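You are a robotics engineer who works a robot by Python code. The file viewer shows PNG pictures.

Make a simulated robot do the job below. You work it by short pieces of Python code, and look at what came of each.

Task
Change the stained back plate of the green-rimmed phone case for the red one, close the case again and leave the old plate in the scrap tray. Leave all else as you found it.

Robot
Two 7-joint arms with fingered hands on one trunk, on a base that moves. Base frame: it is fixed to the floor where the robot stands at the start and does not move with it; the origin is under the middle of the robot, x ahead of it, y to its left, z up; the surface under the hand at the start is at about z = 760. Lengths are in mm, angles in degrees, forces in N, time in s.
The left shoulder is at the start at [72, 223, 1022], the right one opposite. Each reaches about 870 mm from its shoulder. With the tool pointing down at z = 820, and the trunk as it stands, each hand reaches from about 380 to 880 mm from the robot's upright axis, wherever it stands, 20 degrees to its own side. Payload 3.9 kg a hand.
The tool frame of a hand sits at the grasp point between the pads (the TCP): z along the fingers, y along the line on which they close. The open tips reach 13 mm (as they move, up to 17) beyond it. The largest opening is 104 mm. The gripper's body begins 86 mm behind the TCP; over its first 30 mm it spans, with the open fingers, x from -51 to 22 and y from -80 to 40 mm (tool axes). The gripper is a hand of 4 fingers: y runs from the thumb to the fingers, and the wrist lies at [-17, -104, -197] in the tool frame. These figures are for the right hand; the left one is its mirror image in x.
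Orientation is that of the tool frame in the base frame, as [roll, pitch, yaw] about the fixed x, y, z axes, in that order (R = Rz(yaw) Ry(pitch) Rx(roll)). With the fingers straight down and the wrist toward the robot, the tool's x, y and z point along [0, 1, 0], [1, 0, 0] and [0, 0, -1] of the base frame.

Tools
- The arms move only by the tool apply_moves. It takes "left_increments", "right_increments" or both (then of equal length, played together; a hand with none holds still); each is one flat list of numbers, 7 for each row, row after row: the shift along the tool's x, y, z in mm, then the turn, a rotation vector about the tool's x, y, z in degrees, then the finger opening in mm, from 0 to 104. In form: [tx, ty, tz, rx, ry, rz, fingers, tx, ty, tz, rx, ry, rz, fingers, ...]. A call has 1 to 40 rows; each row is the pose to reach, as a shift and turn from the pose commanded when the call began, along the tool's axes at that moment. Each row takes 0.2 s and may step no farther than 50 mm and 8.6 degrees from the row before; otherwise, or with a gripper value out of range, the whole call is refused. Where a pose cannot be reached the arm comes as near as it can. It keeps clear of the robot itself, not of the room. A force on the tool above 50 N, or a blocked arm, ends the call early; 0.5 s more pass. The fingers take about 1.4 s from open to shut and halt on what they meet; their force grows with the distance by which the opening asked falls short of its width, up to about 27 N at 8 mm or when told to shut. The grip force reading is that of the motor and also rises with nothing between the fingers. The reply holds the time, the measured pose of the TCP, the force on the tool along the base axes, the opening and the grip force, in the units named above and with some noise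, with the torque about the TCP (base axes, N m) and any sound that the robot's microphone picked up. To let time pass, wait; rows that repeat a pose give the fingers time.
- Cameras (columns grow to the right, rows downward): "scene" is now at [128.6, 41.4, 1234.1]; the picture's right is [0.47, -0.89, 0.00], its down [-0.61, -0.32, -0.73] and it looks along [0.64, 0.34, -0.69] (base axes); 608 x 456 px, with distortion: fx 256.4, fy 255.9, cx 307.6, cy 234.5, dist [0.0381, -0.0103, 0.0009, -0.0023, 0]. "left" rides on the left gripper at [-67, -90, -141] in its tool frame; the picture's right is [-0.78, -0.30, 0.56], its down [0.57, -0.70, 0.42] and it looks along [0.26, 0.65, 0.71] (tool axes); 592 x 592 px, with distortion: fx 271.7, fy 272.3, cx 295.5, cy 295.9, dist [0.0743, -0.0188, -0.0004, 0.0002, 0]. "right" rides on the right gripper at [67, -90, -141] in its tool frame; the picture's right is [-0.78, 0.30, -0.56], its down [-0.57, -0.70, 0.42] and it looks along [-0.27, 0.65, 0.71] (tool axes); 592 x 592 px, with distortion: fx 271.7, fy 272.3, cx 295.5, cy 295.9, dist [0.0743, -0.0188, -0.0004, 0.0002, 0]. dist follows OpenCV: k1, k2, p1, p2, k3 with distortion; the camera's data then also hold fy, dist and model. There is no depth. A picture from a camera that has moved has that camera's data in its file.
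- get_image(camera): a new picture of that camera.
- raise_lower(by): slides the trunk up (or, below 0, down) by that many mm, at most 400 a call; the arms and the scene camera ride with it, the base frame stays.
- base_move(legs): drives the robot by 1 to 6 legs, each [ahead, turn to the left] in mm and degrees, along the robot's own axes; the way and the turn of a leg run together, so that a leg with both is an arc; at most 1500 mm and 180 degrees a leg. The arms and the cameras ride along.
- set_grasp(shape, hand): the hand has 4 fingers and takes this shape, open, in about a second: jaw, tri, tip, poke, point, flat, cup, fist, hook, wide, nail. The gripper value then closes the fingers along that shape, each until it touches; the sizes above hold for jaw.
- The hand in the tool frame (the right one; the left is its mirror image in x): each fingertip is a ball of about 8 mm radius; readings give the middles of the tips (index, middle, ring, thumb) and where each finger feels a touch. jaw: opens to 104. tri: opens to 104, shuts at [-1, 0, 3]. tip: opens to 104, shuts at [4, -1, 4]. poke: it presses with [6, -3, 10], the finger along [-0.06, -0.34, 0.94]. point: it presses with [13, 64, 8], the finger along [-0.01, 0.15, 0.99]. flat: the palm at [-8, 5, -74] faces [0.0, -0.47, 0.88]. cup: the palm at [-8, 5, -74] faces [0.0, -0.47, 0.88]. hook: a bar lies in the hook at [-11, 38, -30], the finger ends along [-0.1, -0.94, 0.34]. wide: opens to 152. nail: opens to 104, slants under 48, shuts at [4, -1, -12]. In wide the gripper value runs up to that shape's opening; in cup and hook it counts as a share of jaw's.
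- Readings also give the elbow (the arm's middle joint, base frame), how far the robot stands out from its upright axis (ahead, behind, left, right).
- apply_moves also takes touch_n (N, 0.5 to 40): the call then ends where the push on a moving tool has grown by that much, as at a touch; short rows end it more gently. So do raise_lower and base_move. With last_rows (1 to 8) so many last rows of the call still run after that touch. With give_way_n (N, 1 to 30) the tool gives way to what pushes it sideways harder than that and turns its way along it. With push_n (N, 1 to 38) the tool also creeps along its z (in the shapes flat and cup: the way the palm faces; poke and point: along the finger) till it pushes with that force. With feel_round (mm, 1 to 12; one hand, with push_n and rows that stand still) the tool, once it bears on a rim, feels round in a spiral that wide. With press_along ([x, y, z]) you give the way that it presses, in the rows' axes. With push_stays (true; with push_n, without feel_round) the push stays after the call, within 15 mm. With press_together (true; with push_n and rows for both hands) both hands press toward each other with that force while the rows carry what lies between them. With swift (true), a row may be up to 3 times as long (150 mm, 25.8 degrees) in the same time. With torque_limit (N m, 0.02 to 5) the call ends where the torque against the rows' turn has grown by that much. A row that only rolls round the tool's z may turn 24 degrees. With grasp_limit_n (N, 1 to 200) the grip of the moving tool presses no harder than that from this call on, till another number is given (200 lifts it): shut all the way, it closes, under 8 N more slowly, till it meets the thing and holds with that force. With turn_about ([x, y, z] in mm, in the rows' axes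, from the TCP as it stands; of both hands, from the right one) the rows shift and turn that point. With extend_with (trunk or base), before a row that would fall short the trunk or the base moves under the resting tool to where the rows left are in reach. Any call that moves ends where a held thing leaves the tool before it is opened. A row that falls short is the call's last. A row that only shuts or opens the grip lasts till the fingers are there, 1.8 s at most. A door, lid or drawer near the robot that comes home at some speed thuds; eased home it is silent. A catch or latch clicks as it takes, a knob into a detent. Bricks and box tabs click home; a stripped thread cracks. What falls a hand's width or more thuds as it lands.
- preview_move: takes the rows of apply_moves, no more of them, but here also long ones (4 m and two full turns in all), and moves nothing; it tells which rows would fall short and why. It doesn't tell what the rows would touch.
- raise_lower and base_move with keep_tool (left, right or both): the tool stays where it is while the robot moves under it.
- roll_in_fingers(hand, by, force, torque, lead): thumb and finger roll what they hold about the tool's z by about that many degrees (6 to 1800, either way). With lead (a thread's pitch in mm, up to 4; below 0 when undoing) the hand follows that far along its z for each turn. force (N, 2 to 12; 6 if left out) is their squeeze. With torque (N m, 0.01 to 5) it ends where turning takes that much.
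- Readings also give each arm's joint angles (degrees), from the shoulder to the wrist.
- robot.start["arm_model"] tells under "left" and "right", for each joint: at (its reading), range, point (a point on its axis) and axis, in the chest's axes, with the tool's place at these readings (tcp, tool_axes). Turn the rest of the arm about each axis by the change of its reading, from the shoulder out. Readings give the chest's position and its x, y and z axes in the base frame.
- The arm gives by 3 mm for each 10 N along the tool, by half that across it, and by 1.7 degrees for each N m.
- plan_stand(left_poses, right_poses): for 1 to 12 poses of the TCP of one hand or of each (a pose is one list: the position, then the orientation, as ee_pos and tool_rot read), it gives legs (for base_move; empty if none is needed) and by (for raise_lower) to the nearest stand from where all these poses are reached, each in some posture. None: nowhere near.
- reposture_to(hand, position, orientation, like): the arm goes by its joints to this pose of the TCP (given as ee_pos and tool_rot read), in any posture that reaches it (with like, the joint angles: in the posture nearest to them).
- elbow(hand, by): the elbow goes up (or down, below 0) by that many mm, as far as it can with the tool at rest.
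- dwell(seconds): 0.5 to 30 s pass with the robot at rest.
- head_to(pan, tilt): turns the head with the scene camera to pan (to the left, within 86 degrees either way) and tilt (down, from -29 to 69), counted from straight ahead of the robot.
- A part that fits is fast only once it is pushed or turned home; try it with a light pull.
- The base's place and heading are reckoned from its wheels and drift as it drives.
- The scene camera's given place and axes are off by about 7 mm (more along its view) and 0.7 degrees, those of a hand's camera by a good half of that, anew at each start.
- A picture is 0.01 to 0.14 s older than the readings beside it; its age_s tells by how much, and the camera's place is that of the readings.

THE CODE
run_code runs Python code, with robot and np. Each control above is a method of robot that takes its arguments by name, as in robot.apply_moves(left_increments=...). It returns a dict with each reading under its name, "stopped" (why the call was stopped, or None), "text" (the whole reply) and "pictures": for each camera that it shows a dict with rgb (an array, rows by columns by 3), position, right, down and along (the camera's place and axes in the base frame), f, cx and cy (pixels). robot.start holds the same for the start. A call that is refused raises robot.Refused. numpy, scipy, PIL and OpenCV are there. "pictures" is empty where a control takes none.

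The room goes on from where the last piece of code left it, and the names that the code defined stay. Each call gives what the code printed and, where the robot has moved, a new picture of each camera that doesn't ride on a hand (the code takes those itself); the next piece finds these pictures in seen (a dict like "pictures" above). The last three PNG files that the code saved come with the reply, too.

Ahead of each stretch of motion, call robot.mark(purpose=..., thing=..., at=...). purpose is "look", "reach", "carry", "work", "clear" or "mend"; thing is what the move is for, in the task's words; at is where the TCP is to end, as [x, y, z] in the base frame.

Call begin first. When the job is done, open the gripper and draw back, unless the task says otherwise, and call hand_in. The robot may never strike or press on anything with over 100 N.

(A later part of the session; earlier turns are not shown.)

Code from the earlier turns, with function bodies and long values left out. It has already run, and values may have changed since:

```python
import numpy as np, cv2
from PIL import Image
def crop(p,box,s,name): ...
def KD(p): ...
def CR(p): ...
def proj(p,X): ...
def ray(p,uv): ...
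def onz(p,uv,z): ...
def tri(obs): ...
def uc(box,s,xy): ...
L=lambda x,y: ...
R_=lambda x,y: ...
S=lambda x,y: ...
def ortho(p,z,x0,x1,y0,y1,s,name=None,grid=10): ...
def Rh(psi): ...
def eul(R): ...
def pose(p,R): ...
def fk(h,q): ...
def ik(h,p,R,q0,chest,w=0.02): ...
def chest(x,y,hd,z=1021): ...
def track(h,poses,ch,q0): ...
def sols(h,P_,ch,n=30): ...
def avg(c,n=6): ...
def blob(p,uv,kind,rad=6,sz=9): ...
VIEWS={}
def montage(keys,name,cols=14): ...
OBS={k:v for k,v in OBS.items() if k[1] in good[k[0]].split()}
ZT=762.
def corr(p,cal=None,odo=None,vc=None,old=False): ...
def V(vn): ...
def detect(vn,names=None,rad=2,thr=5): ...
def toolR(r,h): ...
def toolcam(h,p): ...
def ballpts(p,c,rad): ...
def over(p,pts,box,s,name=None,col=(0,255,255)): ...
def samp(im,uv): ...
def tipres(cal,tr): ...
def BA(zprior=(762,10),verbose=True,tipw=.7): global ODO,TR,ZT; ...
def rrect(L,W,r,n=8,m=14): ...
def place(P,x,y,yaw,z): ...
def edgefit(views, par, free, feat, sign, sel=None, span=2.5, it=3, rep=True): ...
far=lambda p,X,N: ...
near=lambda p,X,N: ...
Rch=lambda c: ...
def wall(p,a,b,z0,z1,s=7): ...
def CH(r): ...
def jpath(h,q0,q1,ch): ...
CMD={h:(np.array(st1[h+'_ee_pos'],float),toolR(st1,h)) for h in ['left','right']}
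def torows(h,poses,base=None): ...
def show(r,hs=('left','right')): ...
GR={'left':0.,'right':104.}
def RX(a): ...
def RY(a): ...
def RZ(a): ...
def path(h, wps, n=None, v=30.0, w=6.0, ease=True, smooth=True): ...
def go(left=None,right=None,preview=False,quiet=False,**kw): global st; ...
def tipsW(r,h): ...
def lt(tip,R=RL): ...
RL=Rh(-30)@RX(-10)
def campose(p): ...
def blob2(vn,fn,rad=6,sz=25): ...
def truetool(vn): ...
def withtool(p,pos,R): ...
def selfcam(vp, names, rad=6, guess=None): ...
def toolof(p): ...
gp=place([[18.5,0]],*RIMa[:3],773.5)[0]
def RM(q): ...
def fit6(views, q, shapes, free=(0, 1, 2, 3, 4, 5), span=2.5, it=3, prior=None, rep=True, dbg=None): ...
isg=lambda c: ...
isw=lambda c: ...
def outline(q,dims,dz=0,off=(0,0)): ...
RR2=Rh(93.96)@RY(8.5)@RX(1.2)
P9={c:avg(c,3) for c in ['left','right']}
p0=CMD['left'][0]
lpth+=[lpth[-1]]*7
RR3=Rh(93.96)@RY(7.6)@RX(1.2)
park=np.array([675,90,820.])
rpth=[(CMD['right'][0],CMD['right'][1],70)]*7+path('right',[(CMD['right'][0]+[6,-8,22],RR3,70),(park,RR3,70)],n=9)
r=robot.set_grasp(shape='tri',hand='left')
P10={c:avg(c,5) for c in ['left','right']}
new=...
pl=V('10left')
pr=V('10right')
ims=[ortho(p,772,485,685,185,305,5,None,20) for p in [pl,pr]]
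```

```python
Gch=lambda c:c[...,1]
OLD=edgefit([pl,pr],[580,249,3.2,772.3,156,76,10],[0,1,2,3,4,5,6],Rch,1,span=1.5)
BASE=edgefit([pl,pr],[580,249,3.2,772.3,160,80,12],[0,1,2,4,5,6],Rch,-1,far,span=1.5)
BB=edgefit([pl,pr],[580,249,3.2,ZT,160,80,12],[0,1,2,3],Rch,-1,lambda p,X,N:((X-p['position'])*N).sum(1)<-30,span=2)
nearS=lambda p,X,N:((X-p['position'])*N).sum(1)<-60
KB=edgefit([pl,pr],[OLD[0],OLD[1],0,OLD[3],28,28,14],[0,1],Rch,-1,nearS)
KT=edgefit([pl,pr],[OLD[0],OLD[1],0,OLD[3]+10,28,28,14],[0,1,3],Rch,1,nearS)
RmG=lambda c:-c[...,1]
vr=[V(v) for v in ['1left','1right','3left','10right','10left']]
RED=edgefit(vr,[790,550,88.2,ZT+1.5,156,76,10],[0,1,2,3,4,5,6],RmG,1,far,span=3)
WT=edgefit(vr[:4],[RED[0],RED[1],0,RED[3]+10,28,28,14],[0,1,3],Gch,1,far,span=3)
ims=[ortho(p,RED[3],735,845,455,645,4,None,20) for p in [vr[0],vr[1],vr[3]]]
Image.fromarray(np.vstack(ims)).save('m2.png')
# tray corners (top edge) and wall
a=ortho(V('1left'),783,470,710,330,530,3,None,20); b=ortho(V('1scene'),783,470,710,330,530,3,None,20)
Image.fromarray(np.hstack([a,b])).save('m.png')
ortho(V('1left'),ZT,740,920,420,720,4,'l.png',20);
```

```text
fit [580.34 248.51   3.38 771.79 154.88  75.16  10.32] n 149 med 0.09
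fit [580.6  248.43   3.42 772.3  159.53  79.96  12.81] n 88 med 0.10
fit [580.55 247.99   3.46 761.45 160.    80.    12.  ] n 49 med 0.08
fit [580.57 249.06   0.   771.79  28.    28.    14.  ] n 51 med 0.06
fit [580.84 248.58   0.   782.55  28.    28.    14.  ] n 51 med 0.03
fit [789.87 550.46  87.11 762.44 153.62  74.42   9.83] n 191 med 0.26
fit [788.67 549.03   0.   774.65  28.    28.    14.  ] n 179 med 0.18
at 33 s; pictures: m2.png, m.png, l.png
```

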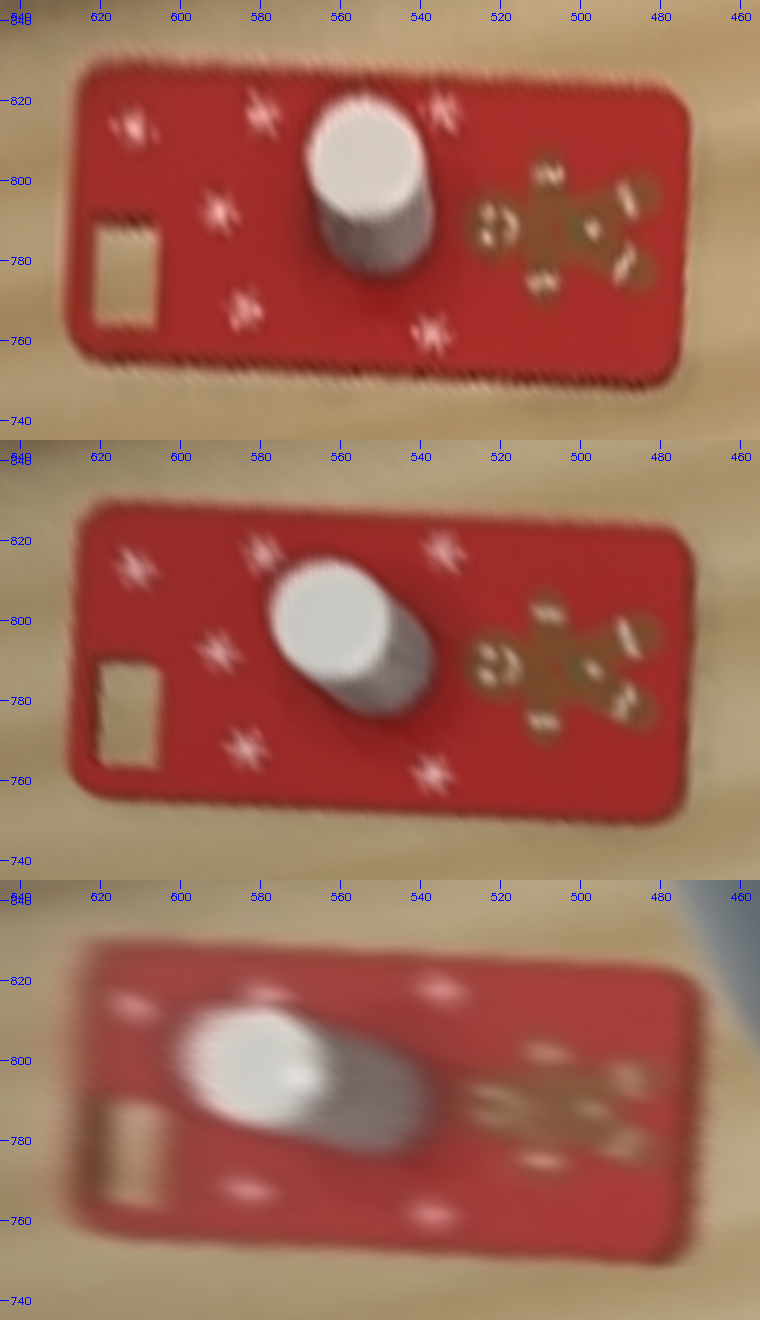

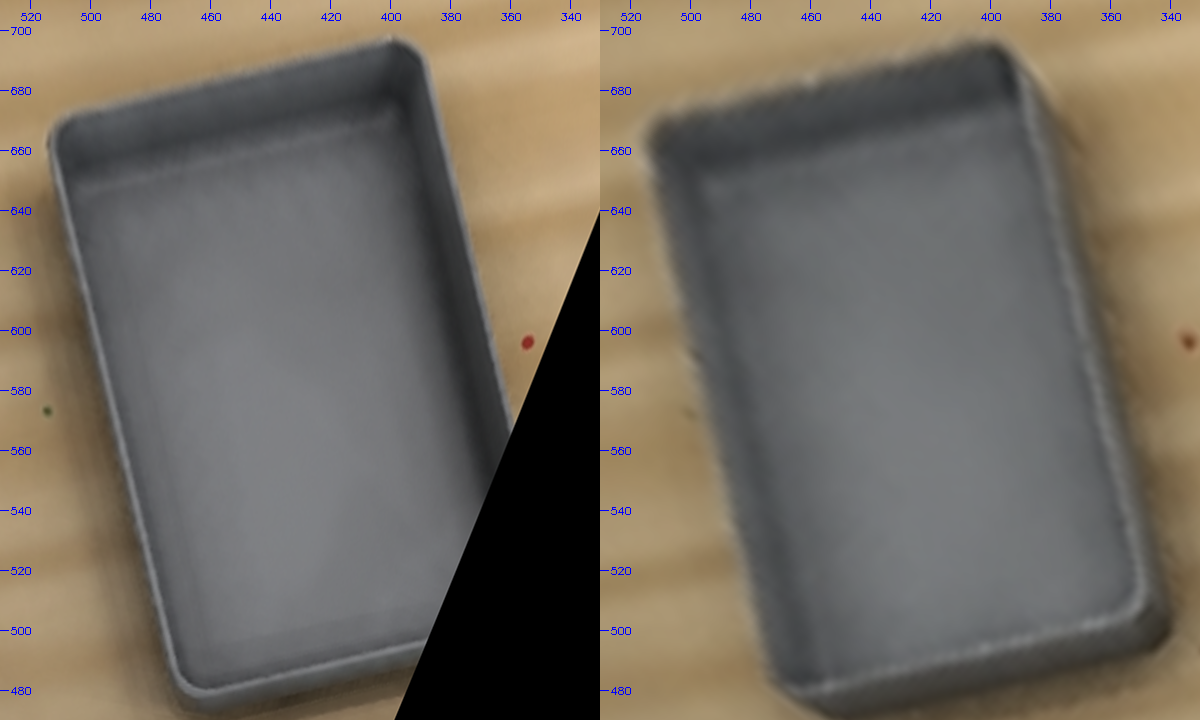

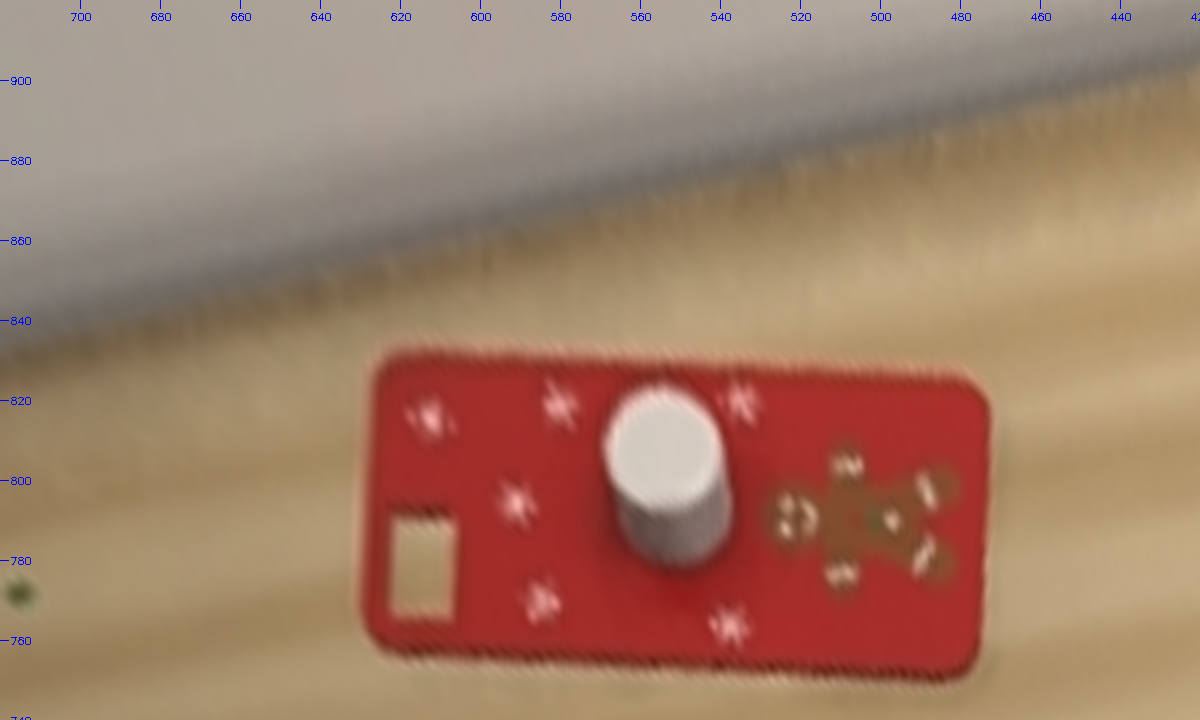

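```python
CMD['left']=(toolof(pl)[0],Rh(-35)@RX(-5)); CMD['right']=(toolof(pr)[0],CMD['right'][1])
PS=-40.; RLh=Rh(PS); K0=np.array([580.6,248.6,0])
robot.mark(purpose='reach',thing='stained back plate, by its knob',at=[580.6,248.6,786])
r=go(left=path('left',[(K0+[-6,5,822],RLh,48),(K0+[0,0,797],RLh,40)],n=8)+[(K0+[0,0,796],RLh,40)])
print(tipsW(r,'left'))
P11={c:avg(c,3) for c in ['left','right']}
crop(P11['left'],(200,180,460,440),4,'l.png');crop(P11['right'],(170,90,350,270),6,'r.png')
```

```text
t 35.9 stopped: None
left [580.4, 249.3, 797.3] [179.9, 0.0, 50.2] F [0.1, 0.1, -0.2] T [0.02, 0.02, -0.01] w 35.8 gf 0.0 
   tips [[-8.6, 26.0, 4.3], [10.7, 27.1, 3.7], [29.3, -7.8, -53.9], [-0.2, -26.7, 3.4]] 
   q [9.6, 15.1, -23.3, 121.4, 35.2, -87.6, -20.2] elb [192.7, 345.3, 848.0]
  > right_touch: [[11.2, 43.6, 4.9], [-11.1, 42.0, 5.0], [-33.7, 41.7, 0.9], [-0.4, -43.8, 2.3]]
  > left joints allow a turn about the tool's z of: [190.0, -80.0]
  > chest position: [152.0, 27.9, 1121.0]
[[594.88 226.05 793.05]
 [608.07 240.17 793.65]
 [593.09 276.86 851.19]
 [559.76 266.23 793.85]]
at 36 s; pictures: scene, l.png, r.png
```

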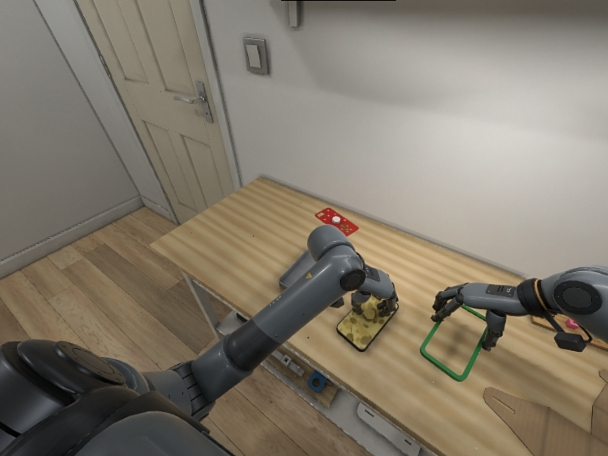

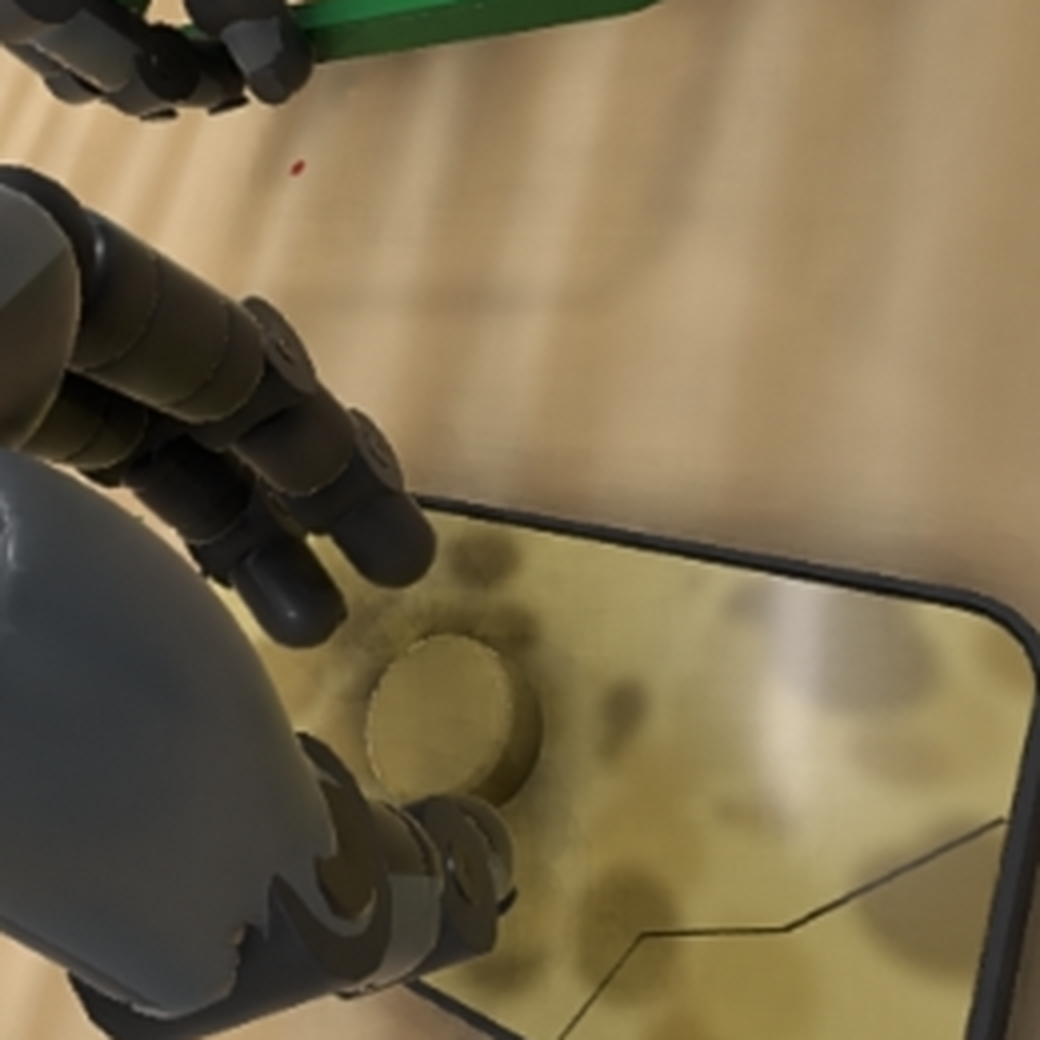

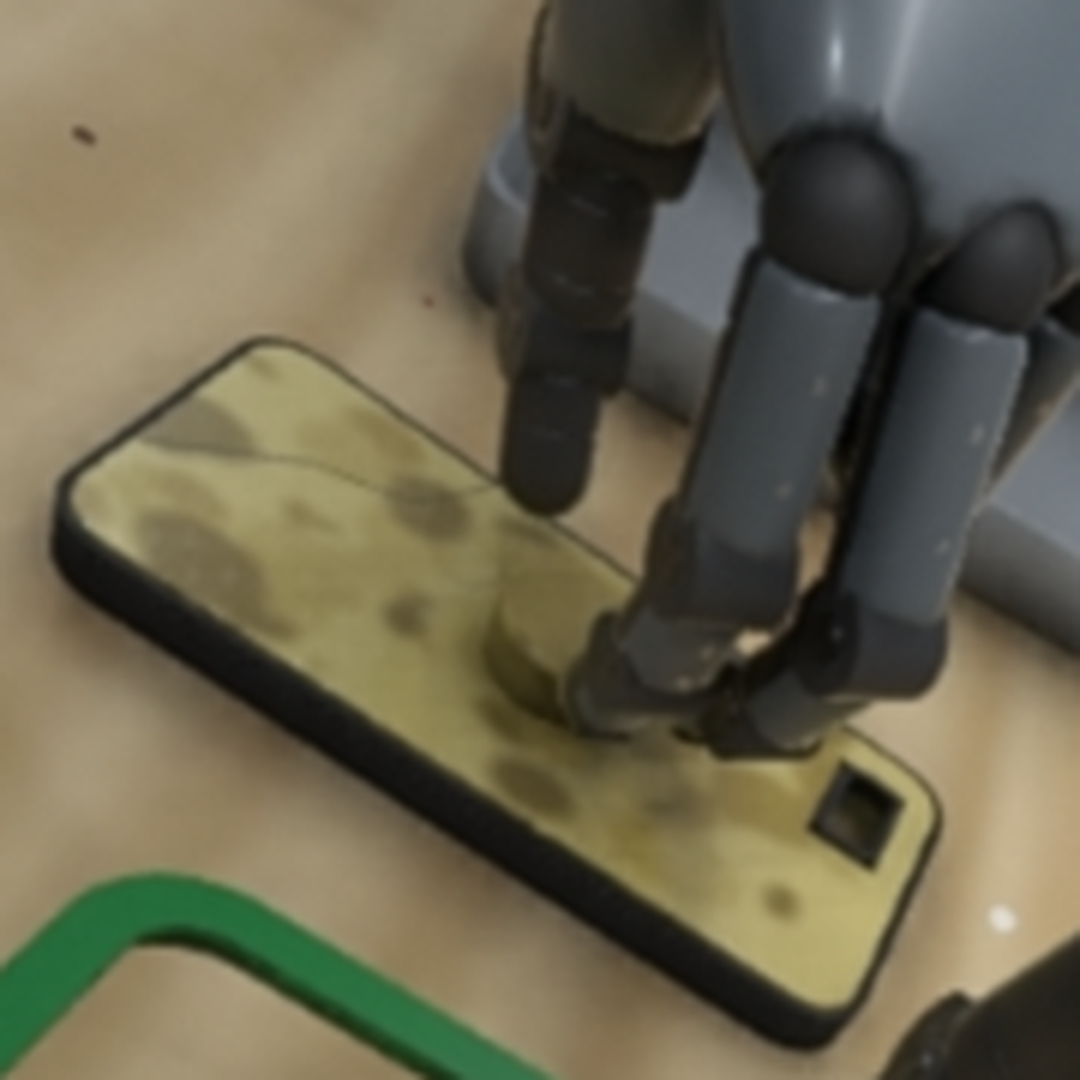

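```python
pl=selfcam(P11['left'],'BEFGM'); a,b=toolof(pl); print(a,eul(b))
OLD=edgefit([pl],OLD,[0,1,2],Rch,1,span=1.5)
CMD['left']=(a,RLh)
KOFF=np.array([.7,1.8,0])
g=np.array([OLD[0]+.1,OLD[1]+.1,784.8])-RLh@KOFF; print(g)
r=go(left=path('left',[(g,RLh,38)],n=4)+[(g,RLh,38)],touch_n=4)
print(tipsW(r,'left'))
if r['stopped'] is None:
    r=go(left=[(g,RLh,15)]*2,grasp_limit_n=10); print(tipsW(r,'left'))
P12={c:avg(c,3) for c in ['left','right']}
crop(P12['left'],(200,180,460,440),4,'l.png');crop(P12['right'],(170,90,350,270),6,'r.png')
```

```text
selfcam left [-0.24 -0.22 -0.35  0.03 -0.01 -0.01] [('B', 0.1), ('E', 0.1), ('M', 0.1)]
[580.69 249.33 796.41] [179.78   0.07  50.13]
fit [580.2  248.76   3.47 771.79 154.88  75.16  10.32] n 47 med 0.06
[578.48 249.48 784.8 ]
t 37.4 stopped: None
left [577.9, 249.7, 784.4] [179.9, 0.0, 50.2] F [-0.3, -0.6, -1.0] T [-0.03, 0.01, -0.01] w 38.6 gf 0.0 
   tips [[-9.5, 27.1, 3.9], [10.7, 27.1, 3.7], [29.3, -7.8, -53.9], [-0.1, -27.3, 3.3]] 
   q [8.1, 14.7, -23.5, 120.7, 34.4, -86.3, -21.6] elb [184.1, 341.9, 846.0]
  > right_touch: [[11.7, 42.9, 4.9], [-11.7, 41.6, 4.0], [-33.6, 42.0, -0.8], [0.3, -44.3, 2.4]]
  > left joints allow a turn about the tool's z of: [200.0, -80.0]
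  > chest position: [152.0, 27.9, 1121.2]
[[592.64 225.05 780.55]
 [605.57 240.57 780.75]
 [590.59 277.26 838.29]
 [556.87 267.09 781.05]]
t 39.0 stopped: None
left [578.0, 249.8, 784.3] [179.9, 0.0, 50.2] F [-0.6, 0.3, -0.1] T [0.0, -0.04, -0.02] w 21.8 gf 10.2 
   tips [[-8.4, 18.6, 4.2], [11.0, 16.9, 4.1], [29.2, -7.4, -60.1], [0.3, -19.0, 2.9]] 
   q [8.1, 14.7, -23.5, 120.7, 34.4, -86.3, -21.6] elb [184.1, 341.9, 846.0]
  > left_mean force: [0.38, -0.18, 0.11]
  > left_touch: [[-4.7, 13.4, 3.9], [7.9, 11.7, 4.2], -, [-0.8, -12.7, 3.1]]
  > right_mean force: [-0.12, 0.02, 0.01]
  > right_touch: [[11.0, 42.3, 4.8], [-10.3, 41.4, 3.5], [-34.0, 42.0, 0.2], [0.6, -43.7, 3.1]]
  > left joints allow a turn about the tool's z of: [200.0, -80.0]
  > chest position: [152.0, 27.9, 1121.2]
[[586.92 231.44 780.13]
 [598.03 247.43 780.23]
 [590.93 277.04 844.39]
 [563.6  262.19 781.37]]
at 39 s; pictures: scene, l.png, r.png
```

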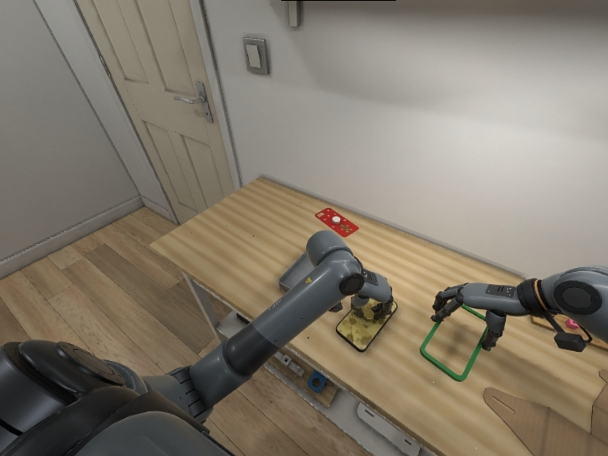

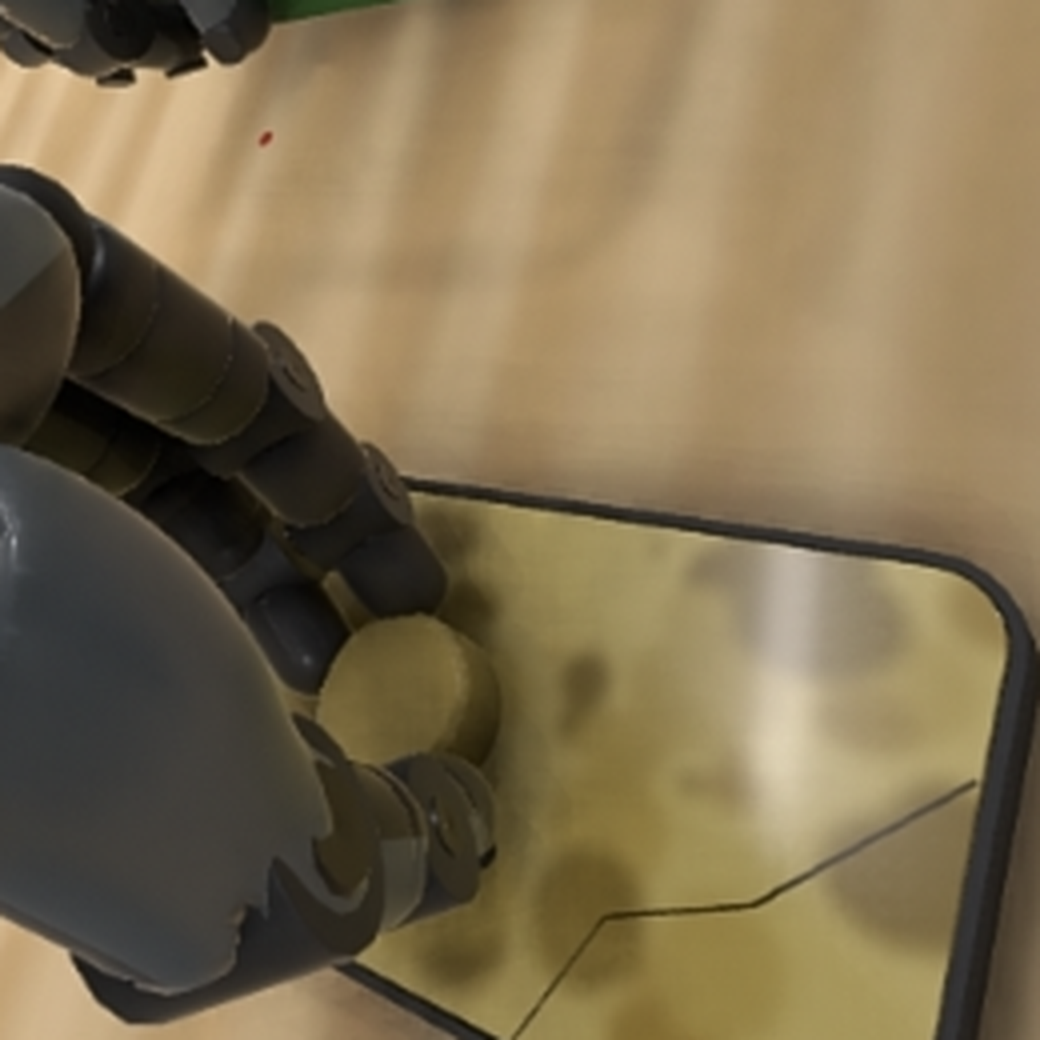

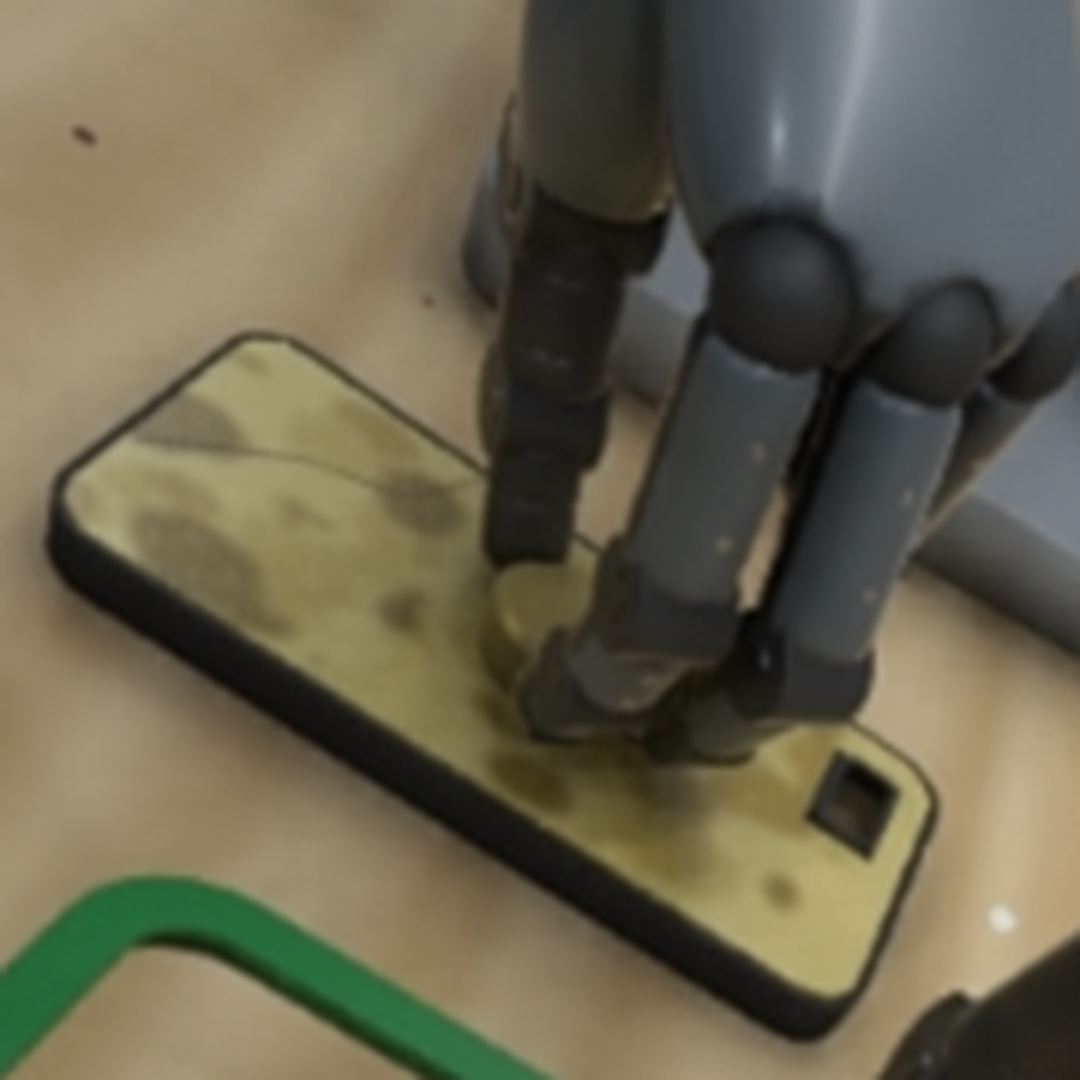

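```python
robot.mark(purpose='carry',thing='stained back plate, to the scrap tray',at=[587,431,778])
r=go(left=[(g+[0,0,z],RLh,15) for z in [1.5,5,11,19,27]])
P13={c:avg(c,3) for c in ['left','right']}
crop(P13['left'],(200,180,500,480),4,'l.png');crop(P13['right'],(170,90,350,270),6,'r.png')
```

```text
t 40.7 stopped: None
left [577.5, 248.0, 811.8] [179.9, 0.0, 50.2] F [0.5, 0.1, -0.8] T [-0.02, 0.02, -0.01] w 20.7 gf 10.3 
   tips [[-8.4, 18.6, 4.2], [11.0, 16.9, 4.1], [29.9, -5.5, -64.1], [0.3, -19.0, 2.9]] 
   q [10.3, 14.6, -22.6, 123.2, 35.4, -90.1, -19.2] elb [196.3, 346.4, 848.6]
  > left_touch: [[-4.3, 12.8, 4.9], [8.4, 12.4, 4.0], -, [-0.8, -13.2, 3.1]]
  > right_touch: [[11.0, 43.3, 5.2], [-10.5, 42.8, 3.4], [-33.8, 42.6, 0.6], [-0.1, -43.9, 2.9]]
  > left joints allow a turn about the tool's z of: [200.0, -80.0]
  > chest position: [152.0, 27.9, 1121.2]
at 41 s; pictures: scene, l.png, r.png
```

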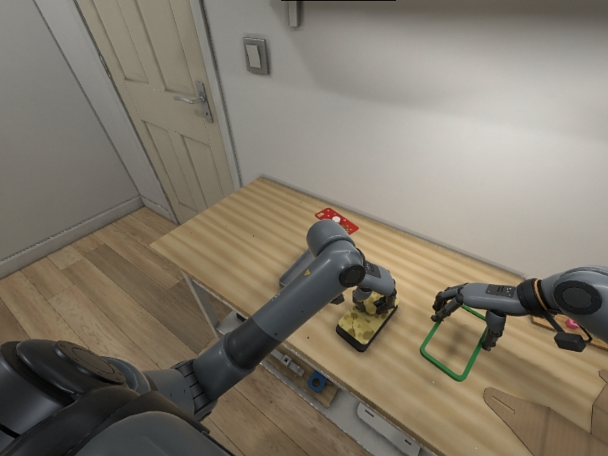

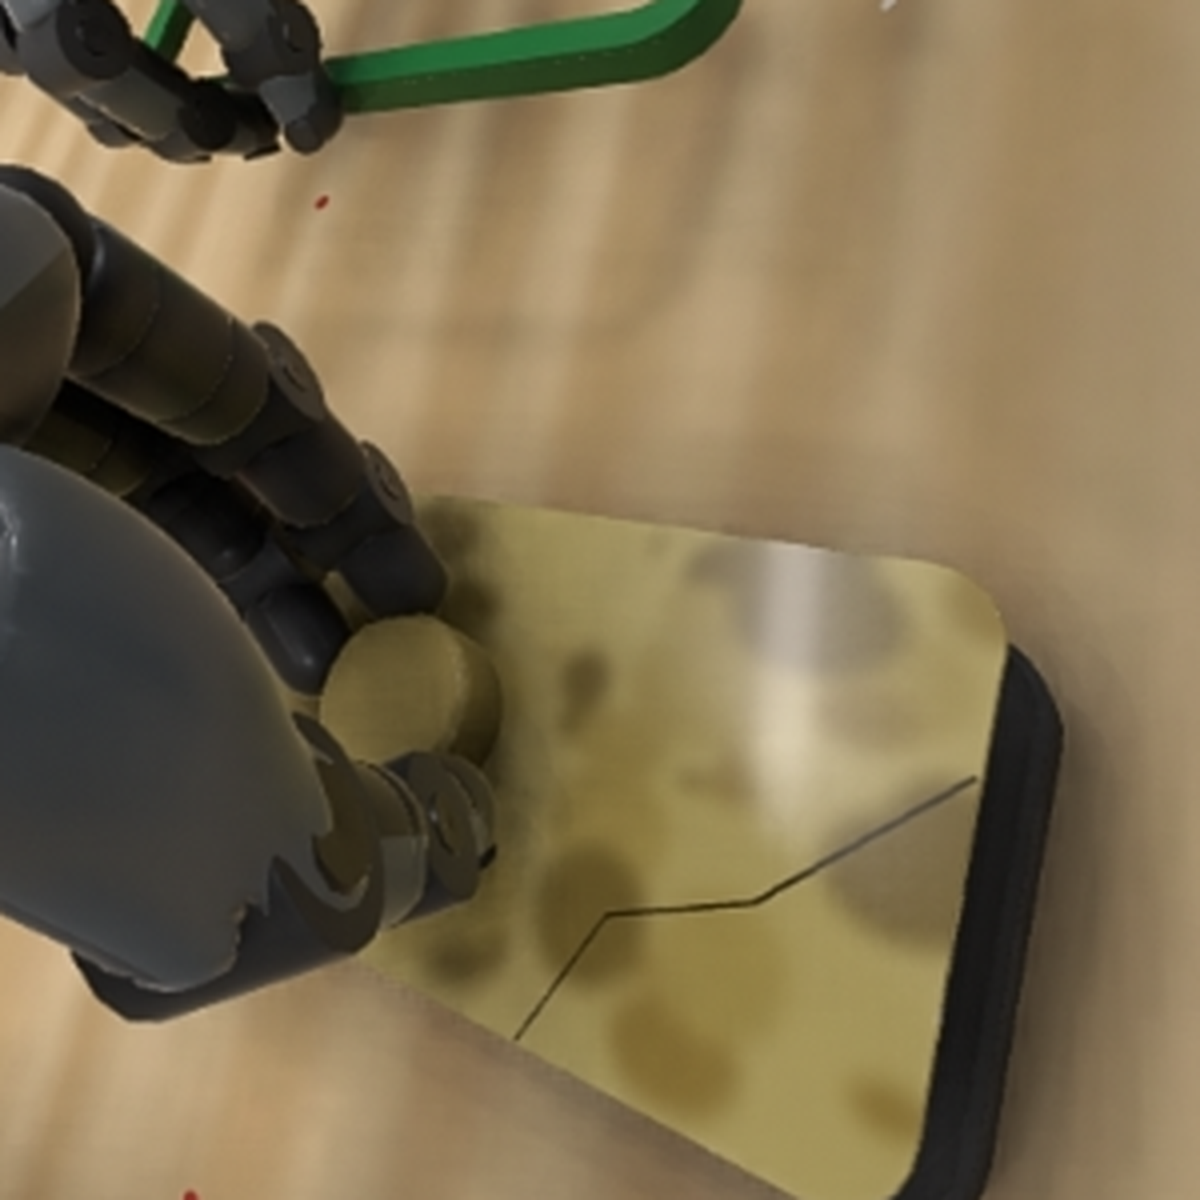

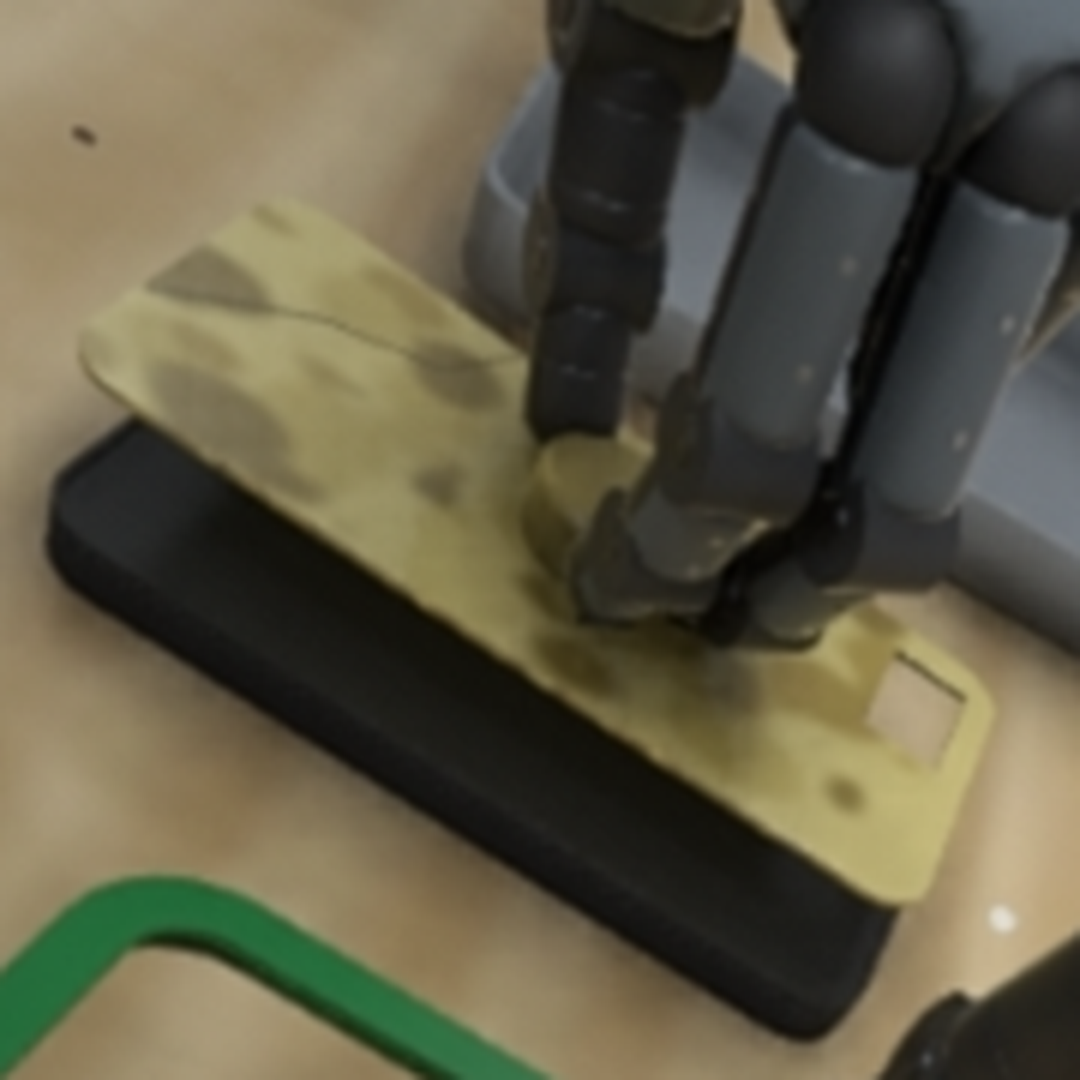

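```python
RT=Rh(-30); T0=np.array([586.5,431,0])
lp_=path('left',[(g+[1,35,36],Rh(-38),15),(T0+[0,-14,816],Rh(-30.5),15),(T0+[0,0,800],RT,15),(T0+[0,0,783],RT,15)],n=12)
go(lp_,preview=True)
r=go(left=lp_)
P14={c:avg(c,3) for c in ['left','right']}
crop(P14['left'],(150,130,592,592),2.5,'l.png');crop(P14['right'],(170,60,400,280),5,'r.png')
```

```text
every row is in reach
left fingertips at the last pose, as now bent (base frame): [[598.0, 415.0, 779.0], [606.0, 432.0, 779.0], [597.0, 459.0, 847.0], [570.0, 440.0, 780.0]]
t 43.6 stopped: None
left [585.8, 431.1, 784.4] [-180.0, 0.0, 59.8] F [-0.3, 0.1, -0.6] T [0.0, 0.0, -0.02] w 20.2 gf 9.8 
   tips [[-8.4, 18.6, 4.2], [11.0, 16.9, 4.1], [29.9, -5.5, -64.1], [0.3, -19.0, 2.9]] 
   q [11.6, 22.4, -2.4, 109.1, 46.9, -86.6, -31.9] elb [186.9, 394.5, 865.0]
  > left_touch: [[-5.4, 12.9, 4.1], [8.6, 12.8, 4.0], -, [-1.0, -12.9, 3.3]]
  > right_touch: [[11.0, 42.9, 4.5], [-10.7, 42.8, 3.6], [-33.4, 42.1, 1.4], [-0.3, -43.3, 1.4]]
  > left joints allow a turn about the tool's z of: [170.0, -110.0]
  > chest position: [152.4, 28.3, 1122.5]
at 44 s; pictures: scene, l.png, r.png
```

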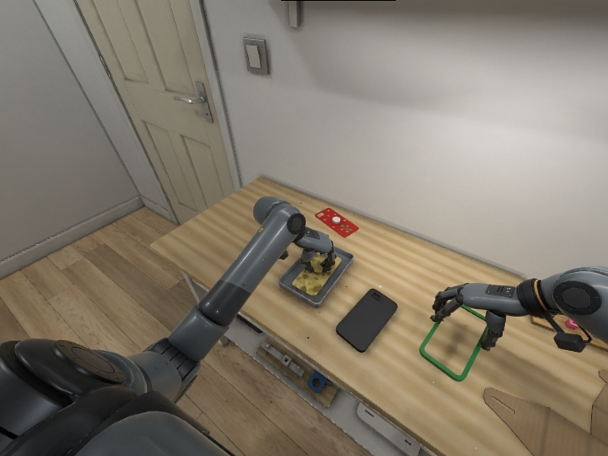

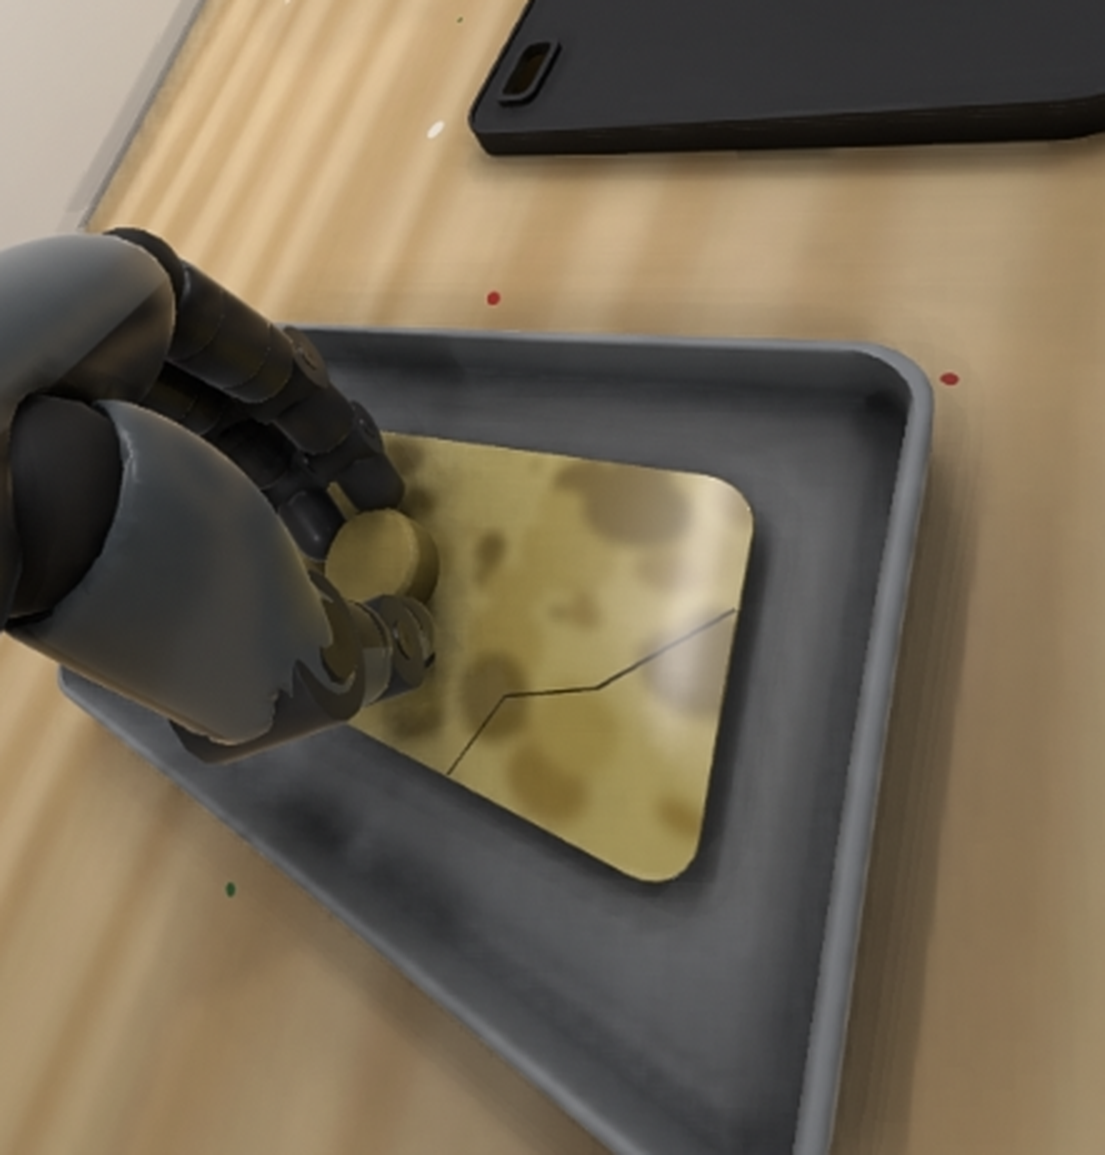

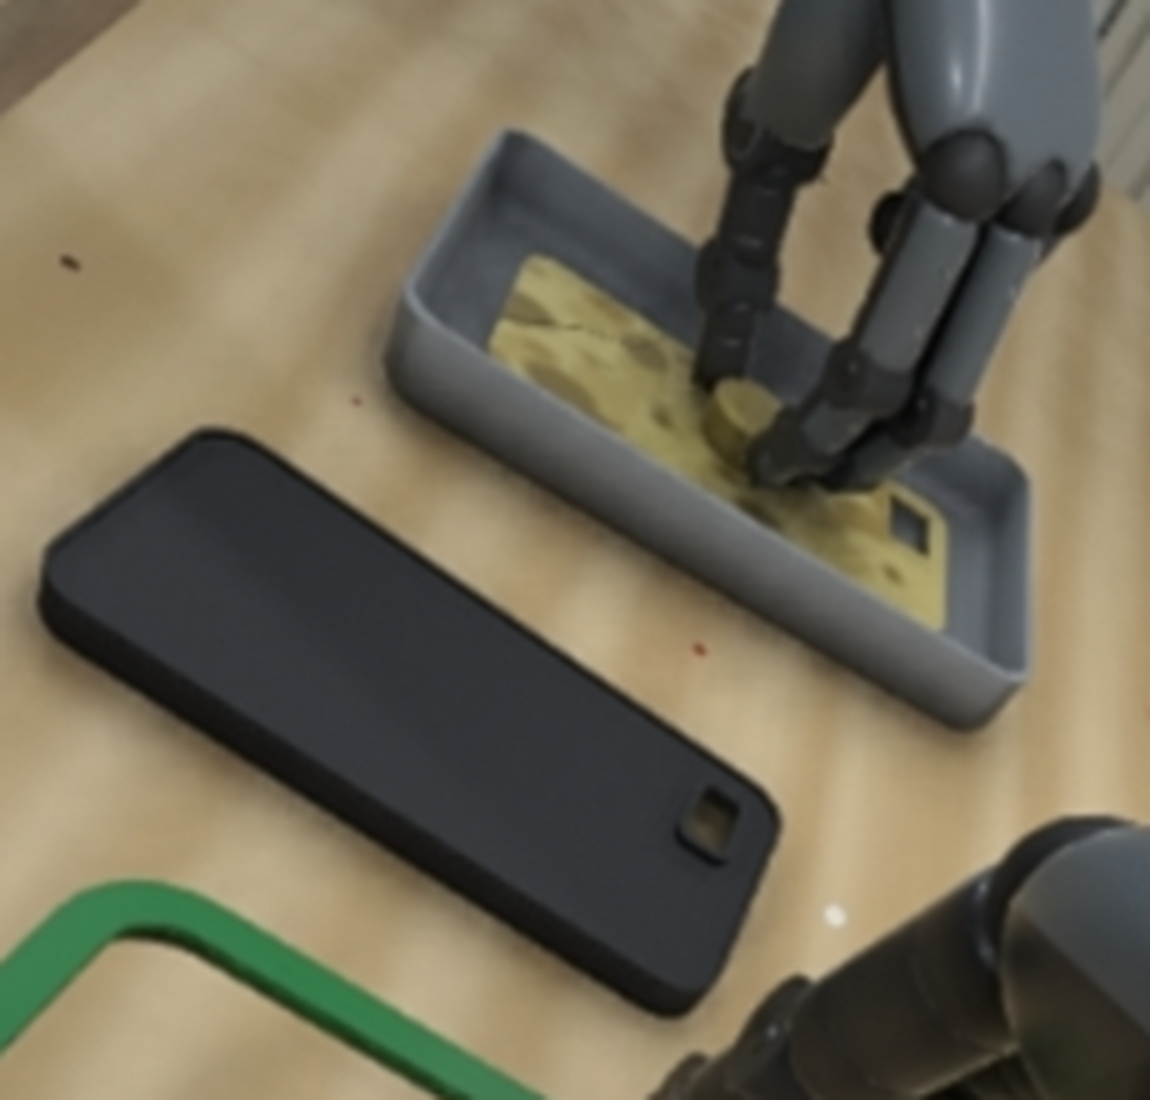

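```python
r=go(left=[(T0+[0,0,z],RT,15) for z in [780.5,778.5,777,776,775,774,773]],touch_n=1.5)
P15=avg('left',2); pl=selfcam(P15,'AGKD'); print(toolof(pl)[0])
```

```text
t 45.0 stopped: stopped in row 4 (left hand): the force on the tool changed by as much as was asked; the commanded pose now lies on the row's line, as far along as the tool got
left [585.9, 431.8, 777.7] [-180.0, -0.1, 59.8] F [-0.1, -0.6, 0.3] T [0.02, 0.04, -0.02] w 20.2 gf 9.6 
   tips [[-8.4, 18.6, 4.2], [11.0, 16.9, 4.1], [29.9, -5.5, -64.1], [0.3, -19.0, 2.9]] 
   q [11.3, 22.4, -2.6, 108.6, 46.8, -85.9, -32.4] elb [185.9, 391.8, 866.3]
  > left_touch: [[-5.2, 13.4, 3.9], [8.0, 13.6, 3.3], -, [-0.4, -13.4, 2.3]]
  > right_touch: [[10.9, 42.8, 5.4], [-10.5, 43.5, 4.8], [-33.8, 42.9, 1.0], [0.5, -43.0, 2.9]]
  > left joints allow a turn about the tool's z of: [170.0, -110.0]
  > chest position: [152.3, 28.2, 1122.4]
  > stopped in row 4 (left hand): the force on the tool changed by as much as was asked; the commanded pose now lies on the row's line, as far along as the tool got
selfcam left [-0.13 -0.4   0.59 -0.01 -0.02 -0.04] [('A', 0.2), ('G', 0.1), ('K', 0.1), ('D', 0.2)]
[586.08 430.91 778.97]
at 45 s; pictures: scene
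```

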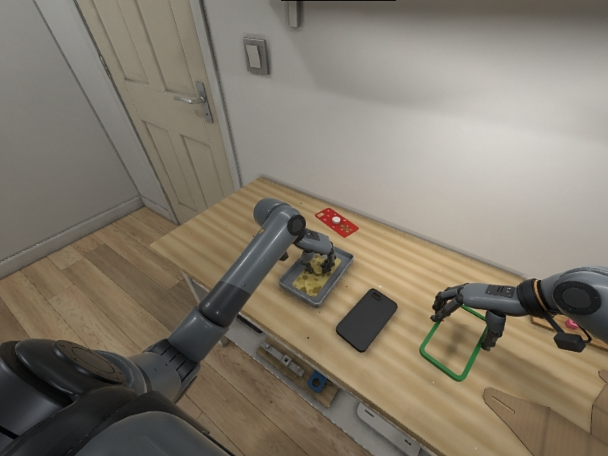

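```python
CMD['left']=(np.array([586.0,431.2,778.3]),RT); GR['left']=15
p0=CMD['left'][0]
robot.mark(purpose='clear',thing='stained back plate, left in the scrap tray',at=[586,431,815])
r=go(left=[(p0,RT,40),(p0+[0,0,6],RT,40),(p0+[0,0,20],RT,40)])
PR=43.8; RP=Rh(PR); KOFF=np.array([.3,.6,0]); gr=np.array([789.8,550.2,0])-RP@KOFF
lp_=path('left',[(p0+[15,10,48],Rh(-22),40),(gr+[-25,-14,822],Rh(36),40),(gr+[0,0,790],RP,40)],n=15)
rr=go(lp_,preview=True)
if 'every row' in rr['text']:
    robot.mark(purpose='reach',thing='red back plate, by its knob',at=[float(gr[0]),float(gr[1]),775])
    r=go(left=lp_); print(tipsW(r,'left'))
    P16={c:avg(c,4) for c in ['left','right']}
    crop(P16['left'],(150,130,592,592),2.5,'l.png');crop(P16['right'],(170,60,470,280),4,'r.png')
```

```text
t 47.1 stopped: None
left [585.9, 429.7, 798.6] [-180.0, 0.0, 59.8] F [-0.3, -0.6, 0.4] T [0.01, 0.01, 0.01] w 39.6 gf 0.1 
   tips [[-9.3, 26.7, 4.1], [11.1, 27.6, 4.6], [29.5, -6.9, -53.2], [-0.5, -28.9, 2.6]] 
   q [12.4, 22.9, -2.0, 110.5, 47.5, -88.2, -30.5] elb [193.3, 393.7, 866.5]
  > right_touch: [[10.3, 43.4, 5.5], [-10.9, 42.9, 3.6], [-33.7, 43.0, 1.6], [-0.4, -43.8, 2.4]]
  > left joints allow a turn about the tool's z of: [170.0, -120.0]
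  > chest position: [152.3, 28.2, 1122.5]
every row is in reach
left fingertips at the last pose, as now bent (base frame): [[816.0, 561.0, 787.0], [802.0, 577.0, 787.0], [764.0, 566.0, 845.0], [769.0, 529.0, 788.0]]
t 50.6 stopped: None
left [788.1, 547.8, 790.7] [180.0, -0.2, 133.9] F [0.0, -0.4, -0.4] T [0.01, 0.02, 0.0] w 39.6 gf 0.0 
   tips [[-9.3, 26.7, 4.1], [11.1, 27.6, 4.6], [29.5, -6.9, -53.2], [-0.5, -28.9, 2.6]] 
   q [51.2, 13.0, -10.0, 45.5, -0.6, -63.6, 39.9] elb [375.6, 368.5, 972.5]
  > right_touch: [[10.7, 43.0, 5.9], [-11.5, 43.3, 3.4], [-34.2, 42.6, 0.8], [0.1, -42.8, 3.6]]
  > left joints allow a turn about the tool's z of: [50.0, -30.0]
  > chest position: [152.5, 28.2, 1122.5]
[[813.78 559.62 786.57]
 [800.28 574.95 786.14]
 [762.8  564.14 844.  ]
 [767.62 527.41 788.1 ]]
at 51 s; pictures: scene, l.png, r.png
```

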